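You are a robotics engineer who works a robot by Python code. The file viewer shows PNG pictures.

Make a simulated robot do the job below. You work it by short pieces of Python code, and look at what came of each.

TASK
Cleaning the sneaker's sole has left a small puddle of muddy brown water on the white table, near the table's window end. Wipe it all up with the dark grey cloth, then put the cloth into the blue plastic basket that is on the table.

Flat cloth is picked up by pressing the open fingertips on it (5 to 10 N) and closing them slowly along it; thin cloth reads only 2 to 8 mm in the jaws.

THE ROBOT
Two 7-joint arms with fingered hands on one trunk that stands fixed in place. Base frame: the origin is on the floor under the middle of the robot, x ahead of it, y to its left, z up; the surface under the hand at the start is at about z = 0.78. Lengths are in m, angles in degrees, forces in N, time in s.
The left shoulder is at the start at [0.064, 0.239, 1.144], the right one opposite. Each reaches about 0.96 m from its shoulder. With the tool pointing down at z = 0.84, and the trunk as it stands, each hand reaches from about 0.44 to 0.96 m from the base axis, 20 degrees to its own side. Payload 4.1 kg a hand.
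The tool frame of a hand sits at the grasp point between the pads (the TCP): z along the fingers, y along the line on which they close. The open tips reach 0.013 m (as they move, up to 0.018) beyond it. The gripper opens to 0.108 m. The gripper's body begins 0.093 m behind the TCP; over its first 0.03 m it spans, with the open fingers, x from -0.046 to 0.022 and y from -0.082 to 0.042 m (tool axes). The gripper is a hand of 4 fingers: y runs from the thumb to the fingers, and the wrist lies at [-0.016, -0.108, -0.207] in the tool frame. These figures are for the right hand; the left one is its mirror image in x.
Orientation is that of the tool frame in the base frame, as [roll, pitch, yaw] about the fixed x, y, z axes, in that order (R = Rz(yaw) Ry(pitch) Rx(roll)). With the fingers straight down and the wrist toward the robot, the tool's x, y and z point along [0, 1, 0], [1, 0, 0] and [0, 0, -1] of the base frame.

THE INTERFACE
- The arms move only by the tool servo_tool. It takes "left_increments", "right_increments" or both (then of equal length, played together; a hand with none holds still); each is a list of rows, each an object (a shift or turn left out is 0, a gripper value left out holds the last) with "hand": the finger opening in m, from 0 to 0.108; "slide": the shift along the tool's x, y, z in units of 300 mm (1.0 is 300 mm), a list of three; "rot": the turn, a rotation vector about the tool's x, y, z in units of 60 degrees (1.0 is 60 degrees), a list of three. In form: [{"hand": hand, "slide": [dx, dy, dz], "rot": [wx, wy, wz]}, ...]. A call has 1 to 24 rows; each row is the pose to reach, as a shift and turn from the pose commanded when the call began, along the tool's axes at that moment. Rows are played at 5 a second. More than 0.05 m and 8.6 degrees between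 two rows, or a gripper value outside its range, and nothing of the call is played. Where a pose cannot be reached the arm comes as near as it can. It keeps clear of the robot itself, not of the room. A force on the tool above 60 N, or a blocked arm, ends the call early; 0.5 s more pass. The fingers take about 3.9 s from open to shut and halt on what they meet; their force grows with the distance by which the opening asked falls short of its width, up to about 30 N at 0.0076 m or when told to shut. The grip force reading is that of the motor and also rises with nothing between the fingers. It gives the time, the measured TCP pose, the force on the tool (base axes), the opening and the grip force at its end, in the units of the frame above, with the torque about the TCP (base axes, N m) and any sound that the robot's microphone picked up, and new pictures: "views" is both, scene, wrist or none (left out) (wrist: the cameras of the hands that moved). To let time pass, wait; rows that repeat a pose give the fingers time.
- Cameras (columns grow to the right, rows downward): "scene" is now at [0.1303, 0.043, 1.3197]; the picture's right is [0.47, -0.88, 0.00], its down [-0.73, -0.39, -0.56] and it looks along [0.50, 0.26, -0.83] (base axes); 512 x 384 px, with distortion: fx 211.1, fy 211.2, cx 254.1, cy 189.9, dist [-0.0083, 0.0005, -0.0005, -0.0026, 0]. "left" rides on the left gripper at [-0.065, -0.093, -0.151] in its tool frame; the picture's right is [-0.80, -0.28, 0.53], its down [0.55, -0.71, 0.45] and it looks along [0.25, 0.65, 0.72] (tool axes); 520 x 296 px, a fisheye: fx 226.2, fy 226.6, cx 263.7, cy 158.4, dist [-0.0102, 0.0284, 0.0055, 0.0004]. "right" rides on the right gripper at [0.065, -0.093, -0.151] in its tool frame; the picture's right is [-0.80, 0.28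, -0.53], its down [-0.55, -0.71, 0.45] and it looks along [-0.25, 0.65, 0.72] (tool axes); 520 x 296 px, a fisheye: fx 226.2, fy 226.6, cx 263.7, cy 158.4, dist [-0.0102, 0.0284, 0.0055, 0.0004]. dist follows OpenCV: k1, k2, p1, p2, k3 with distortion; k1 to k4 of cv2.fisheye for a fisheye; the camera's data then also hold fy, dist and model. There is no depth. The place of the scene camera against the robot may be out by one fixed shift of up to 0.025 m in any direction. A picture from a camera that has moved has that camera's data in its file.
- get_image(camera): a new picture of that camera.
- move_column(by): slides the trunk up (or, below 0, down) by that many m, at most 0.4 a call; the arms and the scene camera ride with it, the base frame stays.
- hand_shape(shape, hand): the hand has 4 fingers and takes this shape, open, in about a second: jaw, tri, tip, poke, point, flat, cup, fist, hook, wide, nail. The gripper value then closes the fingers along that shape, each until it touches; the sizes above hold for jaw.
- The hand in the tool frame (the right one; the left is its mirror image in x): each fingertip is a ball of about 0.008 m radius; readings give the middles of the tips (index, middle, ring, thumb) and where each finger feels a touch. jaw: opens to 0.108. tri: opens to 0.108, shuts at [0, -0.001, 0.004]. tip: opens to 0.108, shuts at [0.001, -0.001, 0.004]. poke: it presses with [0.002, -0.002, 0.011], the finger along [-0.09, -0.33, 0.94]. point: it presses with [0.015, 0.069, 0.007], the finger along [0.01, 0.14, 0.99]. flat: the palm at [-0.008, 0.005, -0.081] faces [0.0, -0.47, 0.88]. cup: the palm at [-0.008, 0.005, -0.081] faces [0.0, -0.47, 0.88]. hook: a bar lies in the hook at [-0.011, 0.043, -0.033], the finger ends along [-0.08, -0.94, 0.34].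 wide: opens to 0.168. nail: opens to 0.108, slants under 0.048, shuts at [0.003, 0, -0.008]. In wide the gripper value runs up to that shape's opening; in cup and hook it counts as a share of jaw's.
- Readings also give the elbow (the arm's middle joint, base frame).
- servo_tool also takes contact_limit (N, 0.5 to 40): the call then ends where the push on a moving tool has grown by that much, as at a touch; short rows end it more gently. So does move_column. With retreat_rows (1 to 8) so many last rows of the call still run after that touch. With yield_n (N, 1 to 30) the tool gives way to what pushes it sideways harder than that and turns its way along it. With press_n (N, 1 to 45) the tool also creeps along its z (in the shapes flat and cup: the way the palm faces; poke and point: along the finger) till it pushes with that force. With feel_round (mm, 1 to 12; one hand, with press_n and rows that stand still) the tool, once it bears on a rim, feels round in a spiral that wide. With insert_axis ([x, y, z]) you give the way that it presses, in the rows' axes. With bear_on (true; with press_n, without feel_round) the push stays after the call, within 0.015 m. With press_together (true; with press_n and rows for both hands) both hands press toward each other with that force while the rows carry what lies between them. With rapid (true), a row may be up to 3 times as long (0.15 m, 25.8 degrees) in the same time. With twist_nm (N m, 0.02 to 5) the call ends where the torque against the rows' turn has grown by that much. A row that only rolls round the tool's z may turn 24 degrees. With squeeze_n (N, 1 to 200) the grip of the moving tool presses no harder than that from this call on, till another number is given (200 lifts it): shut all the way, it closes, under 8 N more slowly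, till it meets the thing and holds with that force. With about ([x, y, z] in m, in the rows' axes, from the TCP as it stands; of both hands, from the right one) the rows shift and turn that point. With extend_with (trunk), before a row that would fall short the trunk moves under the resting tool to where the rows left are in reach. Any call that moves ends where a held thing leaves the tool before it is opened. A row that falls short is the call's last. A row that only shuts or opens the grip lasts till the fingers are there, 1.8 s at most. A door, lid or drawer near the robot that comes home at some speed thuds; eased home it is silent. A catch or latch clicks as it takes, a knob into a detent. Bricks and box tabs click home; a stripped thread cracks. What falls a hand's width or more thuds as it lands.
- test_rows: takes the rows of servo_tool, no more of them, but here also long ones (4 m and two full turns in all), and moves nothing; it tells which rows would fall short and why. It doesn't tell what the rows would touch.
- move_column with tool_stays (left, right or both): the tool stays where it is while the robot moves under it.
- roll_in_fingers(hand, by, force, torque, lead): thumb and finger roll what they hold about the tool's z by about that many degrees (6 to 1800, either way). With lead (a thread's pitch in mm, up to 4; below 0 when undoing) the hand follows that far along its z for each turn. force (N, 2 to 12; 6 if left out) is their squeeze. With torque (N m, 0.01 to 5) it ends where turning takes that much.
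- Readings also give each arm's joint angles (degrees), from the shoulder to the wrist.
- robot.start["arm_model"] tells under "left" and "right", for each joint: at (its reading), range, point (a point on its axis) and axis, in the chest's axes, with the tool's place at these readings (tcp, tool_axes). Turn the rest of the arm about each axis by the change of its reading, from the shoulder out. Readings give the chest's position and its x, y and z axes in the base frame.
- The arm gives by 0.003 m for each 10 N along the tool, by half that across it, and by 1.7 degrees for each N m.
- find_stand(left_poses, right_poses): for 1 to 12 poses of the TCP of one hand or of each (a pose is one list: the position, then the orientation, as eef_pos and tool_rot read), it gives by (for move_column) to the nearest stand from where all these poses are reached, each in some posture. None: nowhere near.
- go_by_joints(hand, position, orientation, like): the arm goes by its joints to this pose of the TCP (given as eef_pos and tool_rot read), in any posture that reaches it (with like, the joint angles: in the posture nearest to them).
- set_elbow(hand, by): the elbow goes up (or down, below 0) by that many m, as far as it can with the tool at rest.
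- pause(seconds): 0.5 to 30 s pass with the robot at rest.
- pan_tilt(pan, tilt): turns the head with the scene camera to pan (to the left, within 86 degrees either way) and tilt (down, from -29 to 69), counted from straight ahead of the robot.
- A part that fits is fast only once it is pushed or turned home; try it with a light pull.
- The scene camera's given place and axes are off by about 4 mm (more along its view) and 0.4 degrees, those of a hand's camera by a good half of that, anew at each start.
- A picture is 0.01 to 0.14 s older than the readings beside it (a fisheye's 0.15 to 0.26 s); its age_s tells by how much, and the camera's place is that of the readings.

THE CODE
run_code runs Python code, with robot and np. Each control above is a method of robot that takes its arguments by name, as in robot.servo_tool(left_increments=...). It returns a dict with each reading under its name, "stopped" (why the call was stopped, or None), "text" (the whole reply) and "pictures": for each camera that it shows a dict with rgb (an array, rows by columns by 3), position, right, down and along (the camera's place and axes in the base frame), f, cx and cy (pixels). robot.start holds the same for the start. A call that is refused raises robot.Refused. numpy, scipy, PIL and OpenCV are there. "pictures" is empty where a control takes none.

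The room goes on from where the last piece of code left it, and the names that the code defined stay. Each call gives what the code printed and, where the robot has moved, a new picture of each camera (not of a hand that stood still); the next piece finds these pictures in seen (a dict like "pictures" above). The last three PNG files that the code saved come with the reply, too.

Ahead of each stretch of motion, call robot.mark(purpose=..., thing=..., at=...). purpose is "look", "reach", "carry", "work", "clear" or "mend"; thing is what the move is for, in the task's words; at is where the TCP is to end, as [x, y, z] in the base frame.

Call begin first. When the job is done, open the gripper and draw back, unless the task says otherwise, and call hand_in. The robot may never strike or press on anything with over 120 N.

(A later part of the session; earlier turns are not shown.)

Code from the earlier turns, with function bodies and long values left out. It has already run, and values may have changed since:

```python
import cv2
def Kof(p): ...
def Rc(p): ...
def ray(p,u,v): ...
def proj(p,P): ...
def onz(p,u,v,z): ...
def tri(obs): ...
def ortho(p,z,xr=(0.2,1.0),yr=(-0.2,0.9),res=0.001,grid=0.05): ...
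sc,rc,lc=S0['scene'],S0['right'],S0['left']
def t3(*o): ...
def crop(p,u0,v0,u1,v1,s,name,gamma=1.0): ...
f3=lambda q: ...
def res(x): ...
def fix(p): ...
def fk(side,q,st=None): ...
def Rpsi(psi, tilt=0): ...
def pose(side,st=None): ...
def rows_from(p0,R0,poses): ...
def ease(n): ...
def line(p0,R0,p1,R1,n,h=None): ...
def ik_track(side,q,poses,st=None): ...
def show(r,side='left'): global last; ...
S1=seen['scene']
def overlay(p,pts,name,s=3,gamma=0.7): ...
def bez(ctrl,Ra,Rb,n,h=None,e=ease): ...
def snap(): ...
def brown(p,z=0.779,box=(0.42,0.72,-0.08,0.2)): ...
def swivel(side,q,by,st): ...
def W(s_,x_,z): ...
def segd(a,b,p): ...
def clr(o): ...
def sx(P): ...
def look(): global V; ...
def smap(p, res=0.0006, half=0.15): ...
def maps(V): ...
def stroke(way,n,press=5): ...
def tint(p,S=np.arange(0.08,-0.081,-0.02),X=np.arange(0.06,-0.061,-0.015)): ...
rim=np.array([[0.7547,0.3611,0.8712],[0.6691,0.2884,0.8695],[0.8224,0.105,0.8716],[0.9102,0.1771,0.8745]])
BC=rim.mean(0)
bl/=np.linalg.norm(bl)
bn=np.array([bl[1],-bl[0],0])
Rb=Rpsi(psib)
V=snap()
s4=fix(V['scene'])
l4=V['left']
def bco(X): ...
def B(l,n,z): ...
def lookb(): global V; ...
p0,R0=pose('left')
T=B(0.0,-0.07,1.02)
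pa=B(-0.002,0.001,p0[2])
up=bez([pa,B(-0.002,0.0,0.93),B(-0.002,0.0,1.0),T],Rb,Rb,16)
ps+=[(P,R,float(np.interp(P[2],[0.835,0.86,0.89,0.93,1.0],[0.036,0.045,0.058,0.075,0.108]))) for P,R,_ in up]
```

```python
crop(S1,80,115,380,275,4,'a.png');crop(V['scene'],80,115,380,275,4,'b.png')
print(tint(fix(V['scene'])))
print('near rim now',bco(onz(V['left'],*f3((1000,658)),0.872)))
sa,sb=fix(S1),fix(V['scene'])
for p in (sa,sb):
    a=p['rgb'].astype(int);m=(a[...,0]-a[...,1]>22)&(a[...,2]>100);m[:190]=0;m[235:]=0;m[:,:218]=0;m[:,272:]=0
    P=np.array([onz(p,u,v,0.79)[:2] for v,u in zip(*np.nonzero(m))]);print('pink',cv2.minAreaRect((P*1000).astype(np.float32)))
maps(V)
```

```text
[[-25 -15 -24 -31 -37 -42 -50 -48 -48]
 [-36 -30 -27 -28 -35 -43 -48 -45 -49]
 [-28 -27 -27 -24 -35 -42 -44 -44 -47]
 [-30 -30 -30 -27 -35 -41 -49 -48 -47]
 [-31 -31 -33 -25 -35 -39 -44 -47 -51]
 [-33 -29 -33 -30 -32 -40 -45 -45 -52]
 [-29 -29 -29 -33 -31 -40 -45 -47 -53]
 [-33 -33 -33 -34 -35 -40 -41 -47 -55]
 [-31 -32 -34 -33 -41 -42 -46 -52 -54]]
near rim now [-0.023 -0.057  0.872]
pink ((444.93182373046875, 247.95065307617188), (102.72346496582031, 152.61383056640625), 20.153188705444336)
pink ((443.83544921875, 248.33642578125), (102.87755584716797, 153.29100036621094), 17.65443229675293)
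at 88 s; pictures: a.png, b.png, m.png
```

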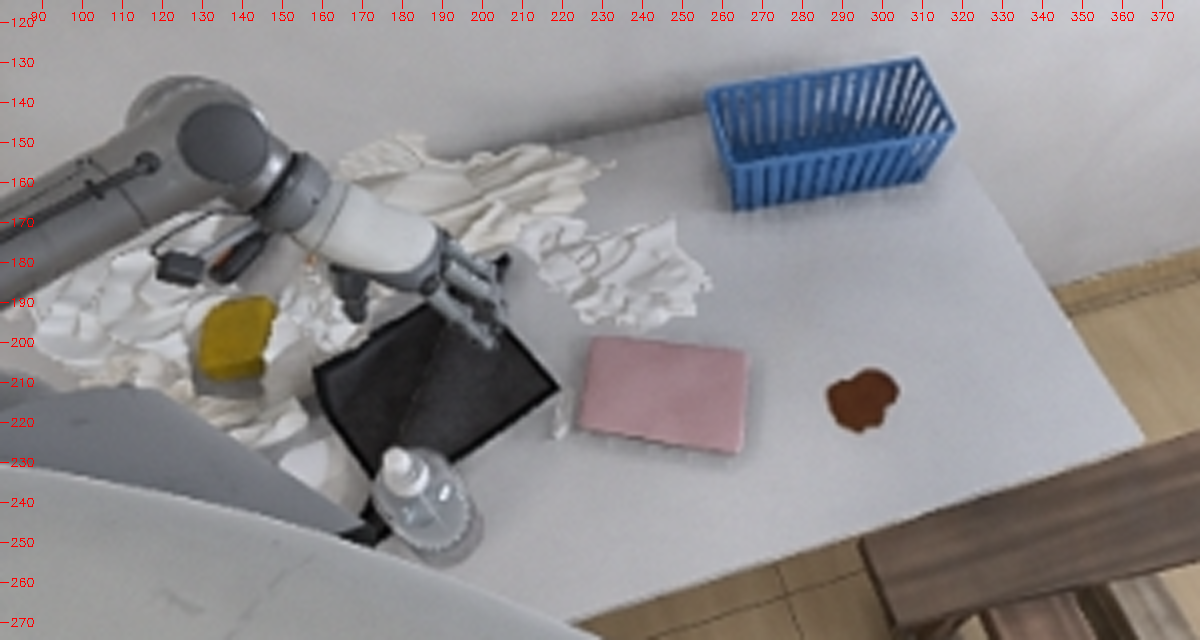

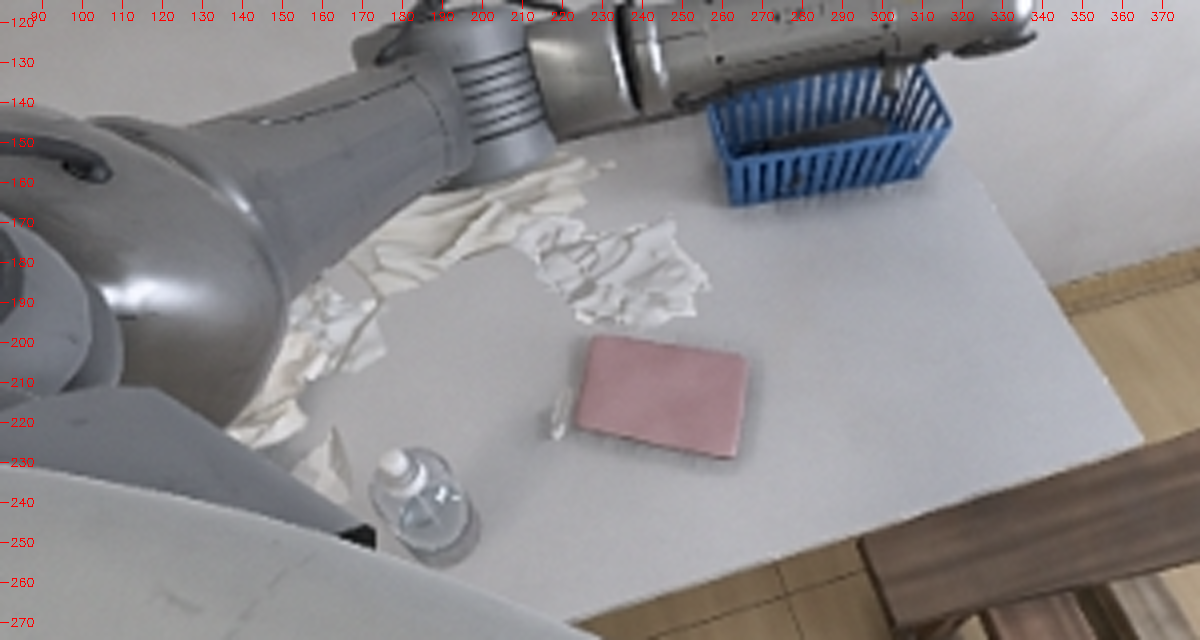

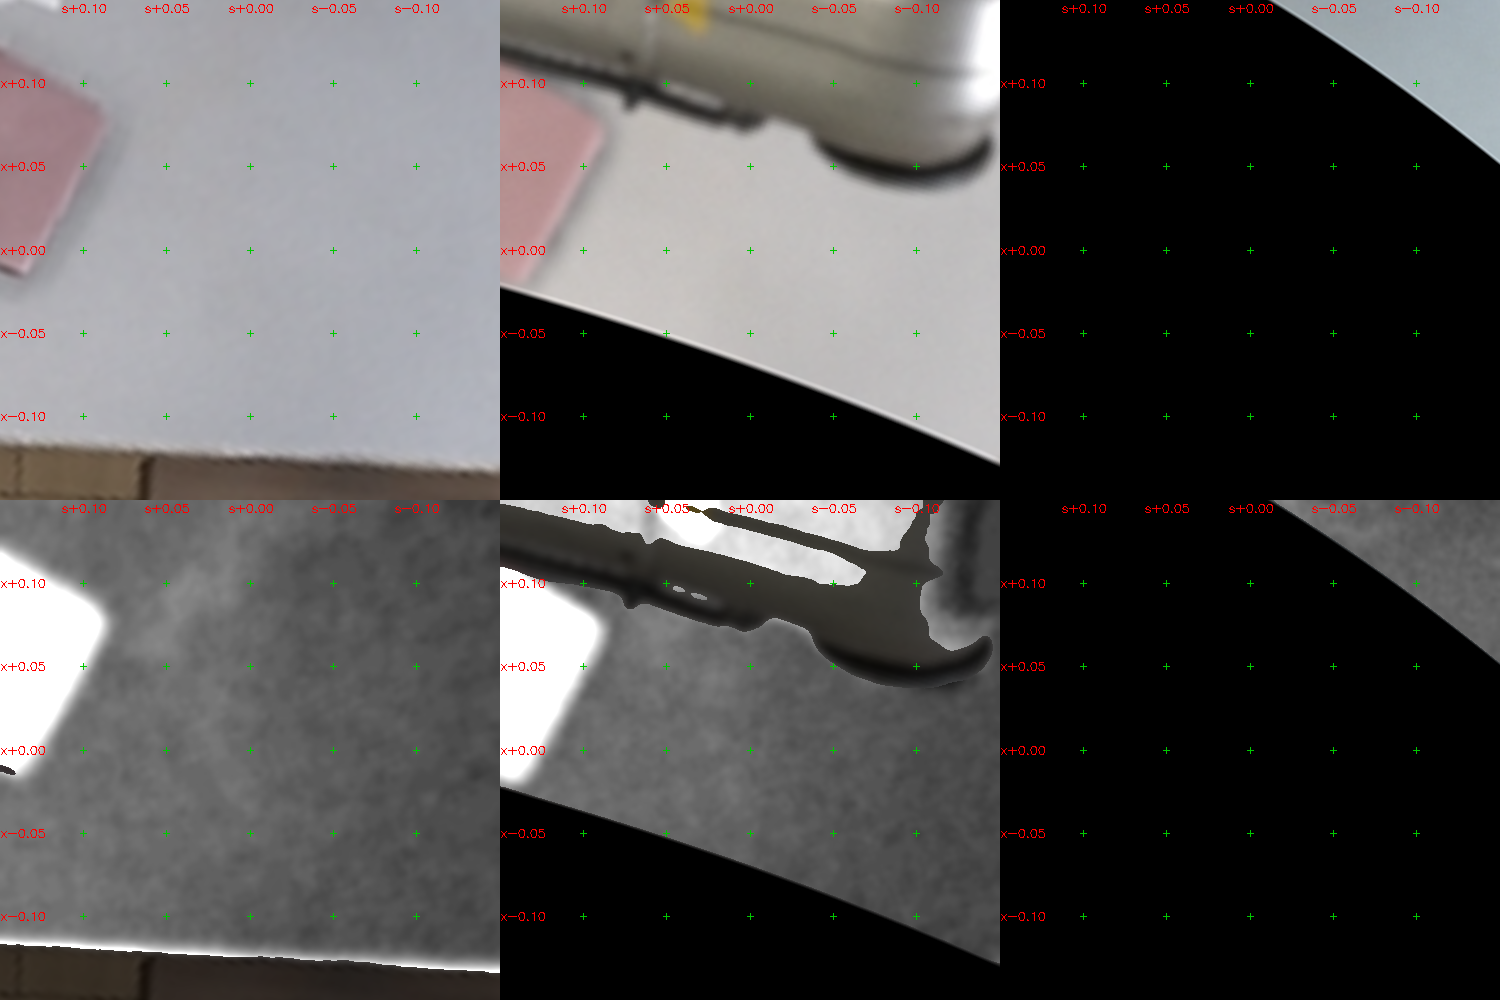

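Request:
hand_in()

```text
Handed in.
```

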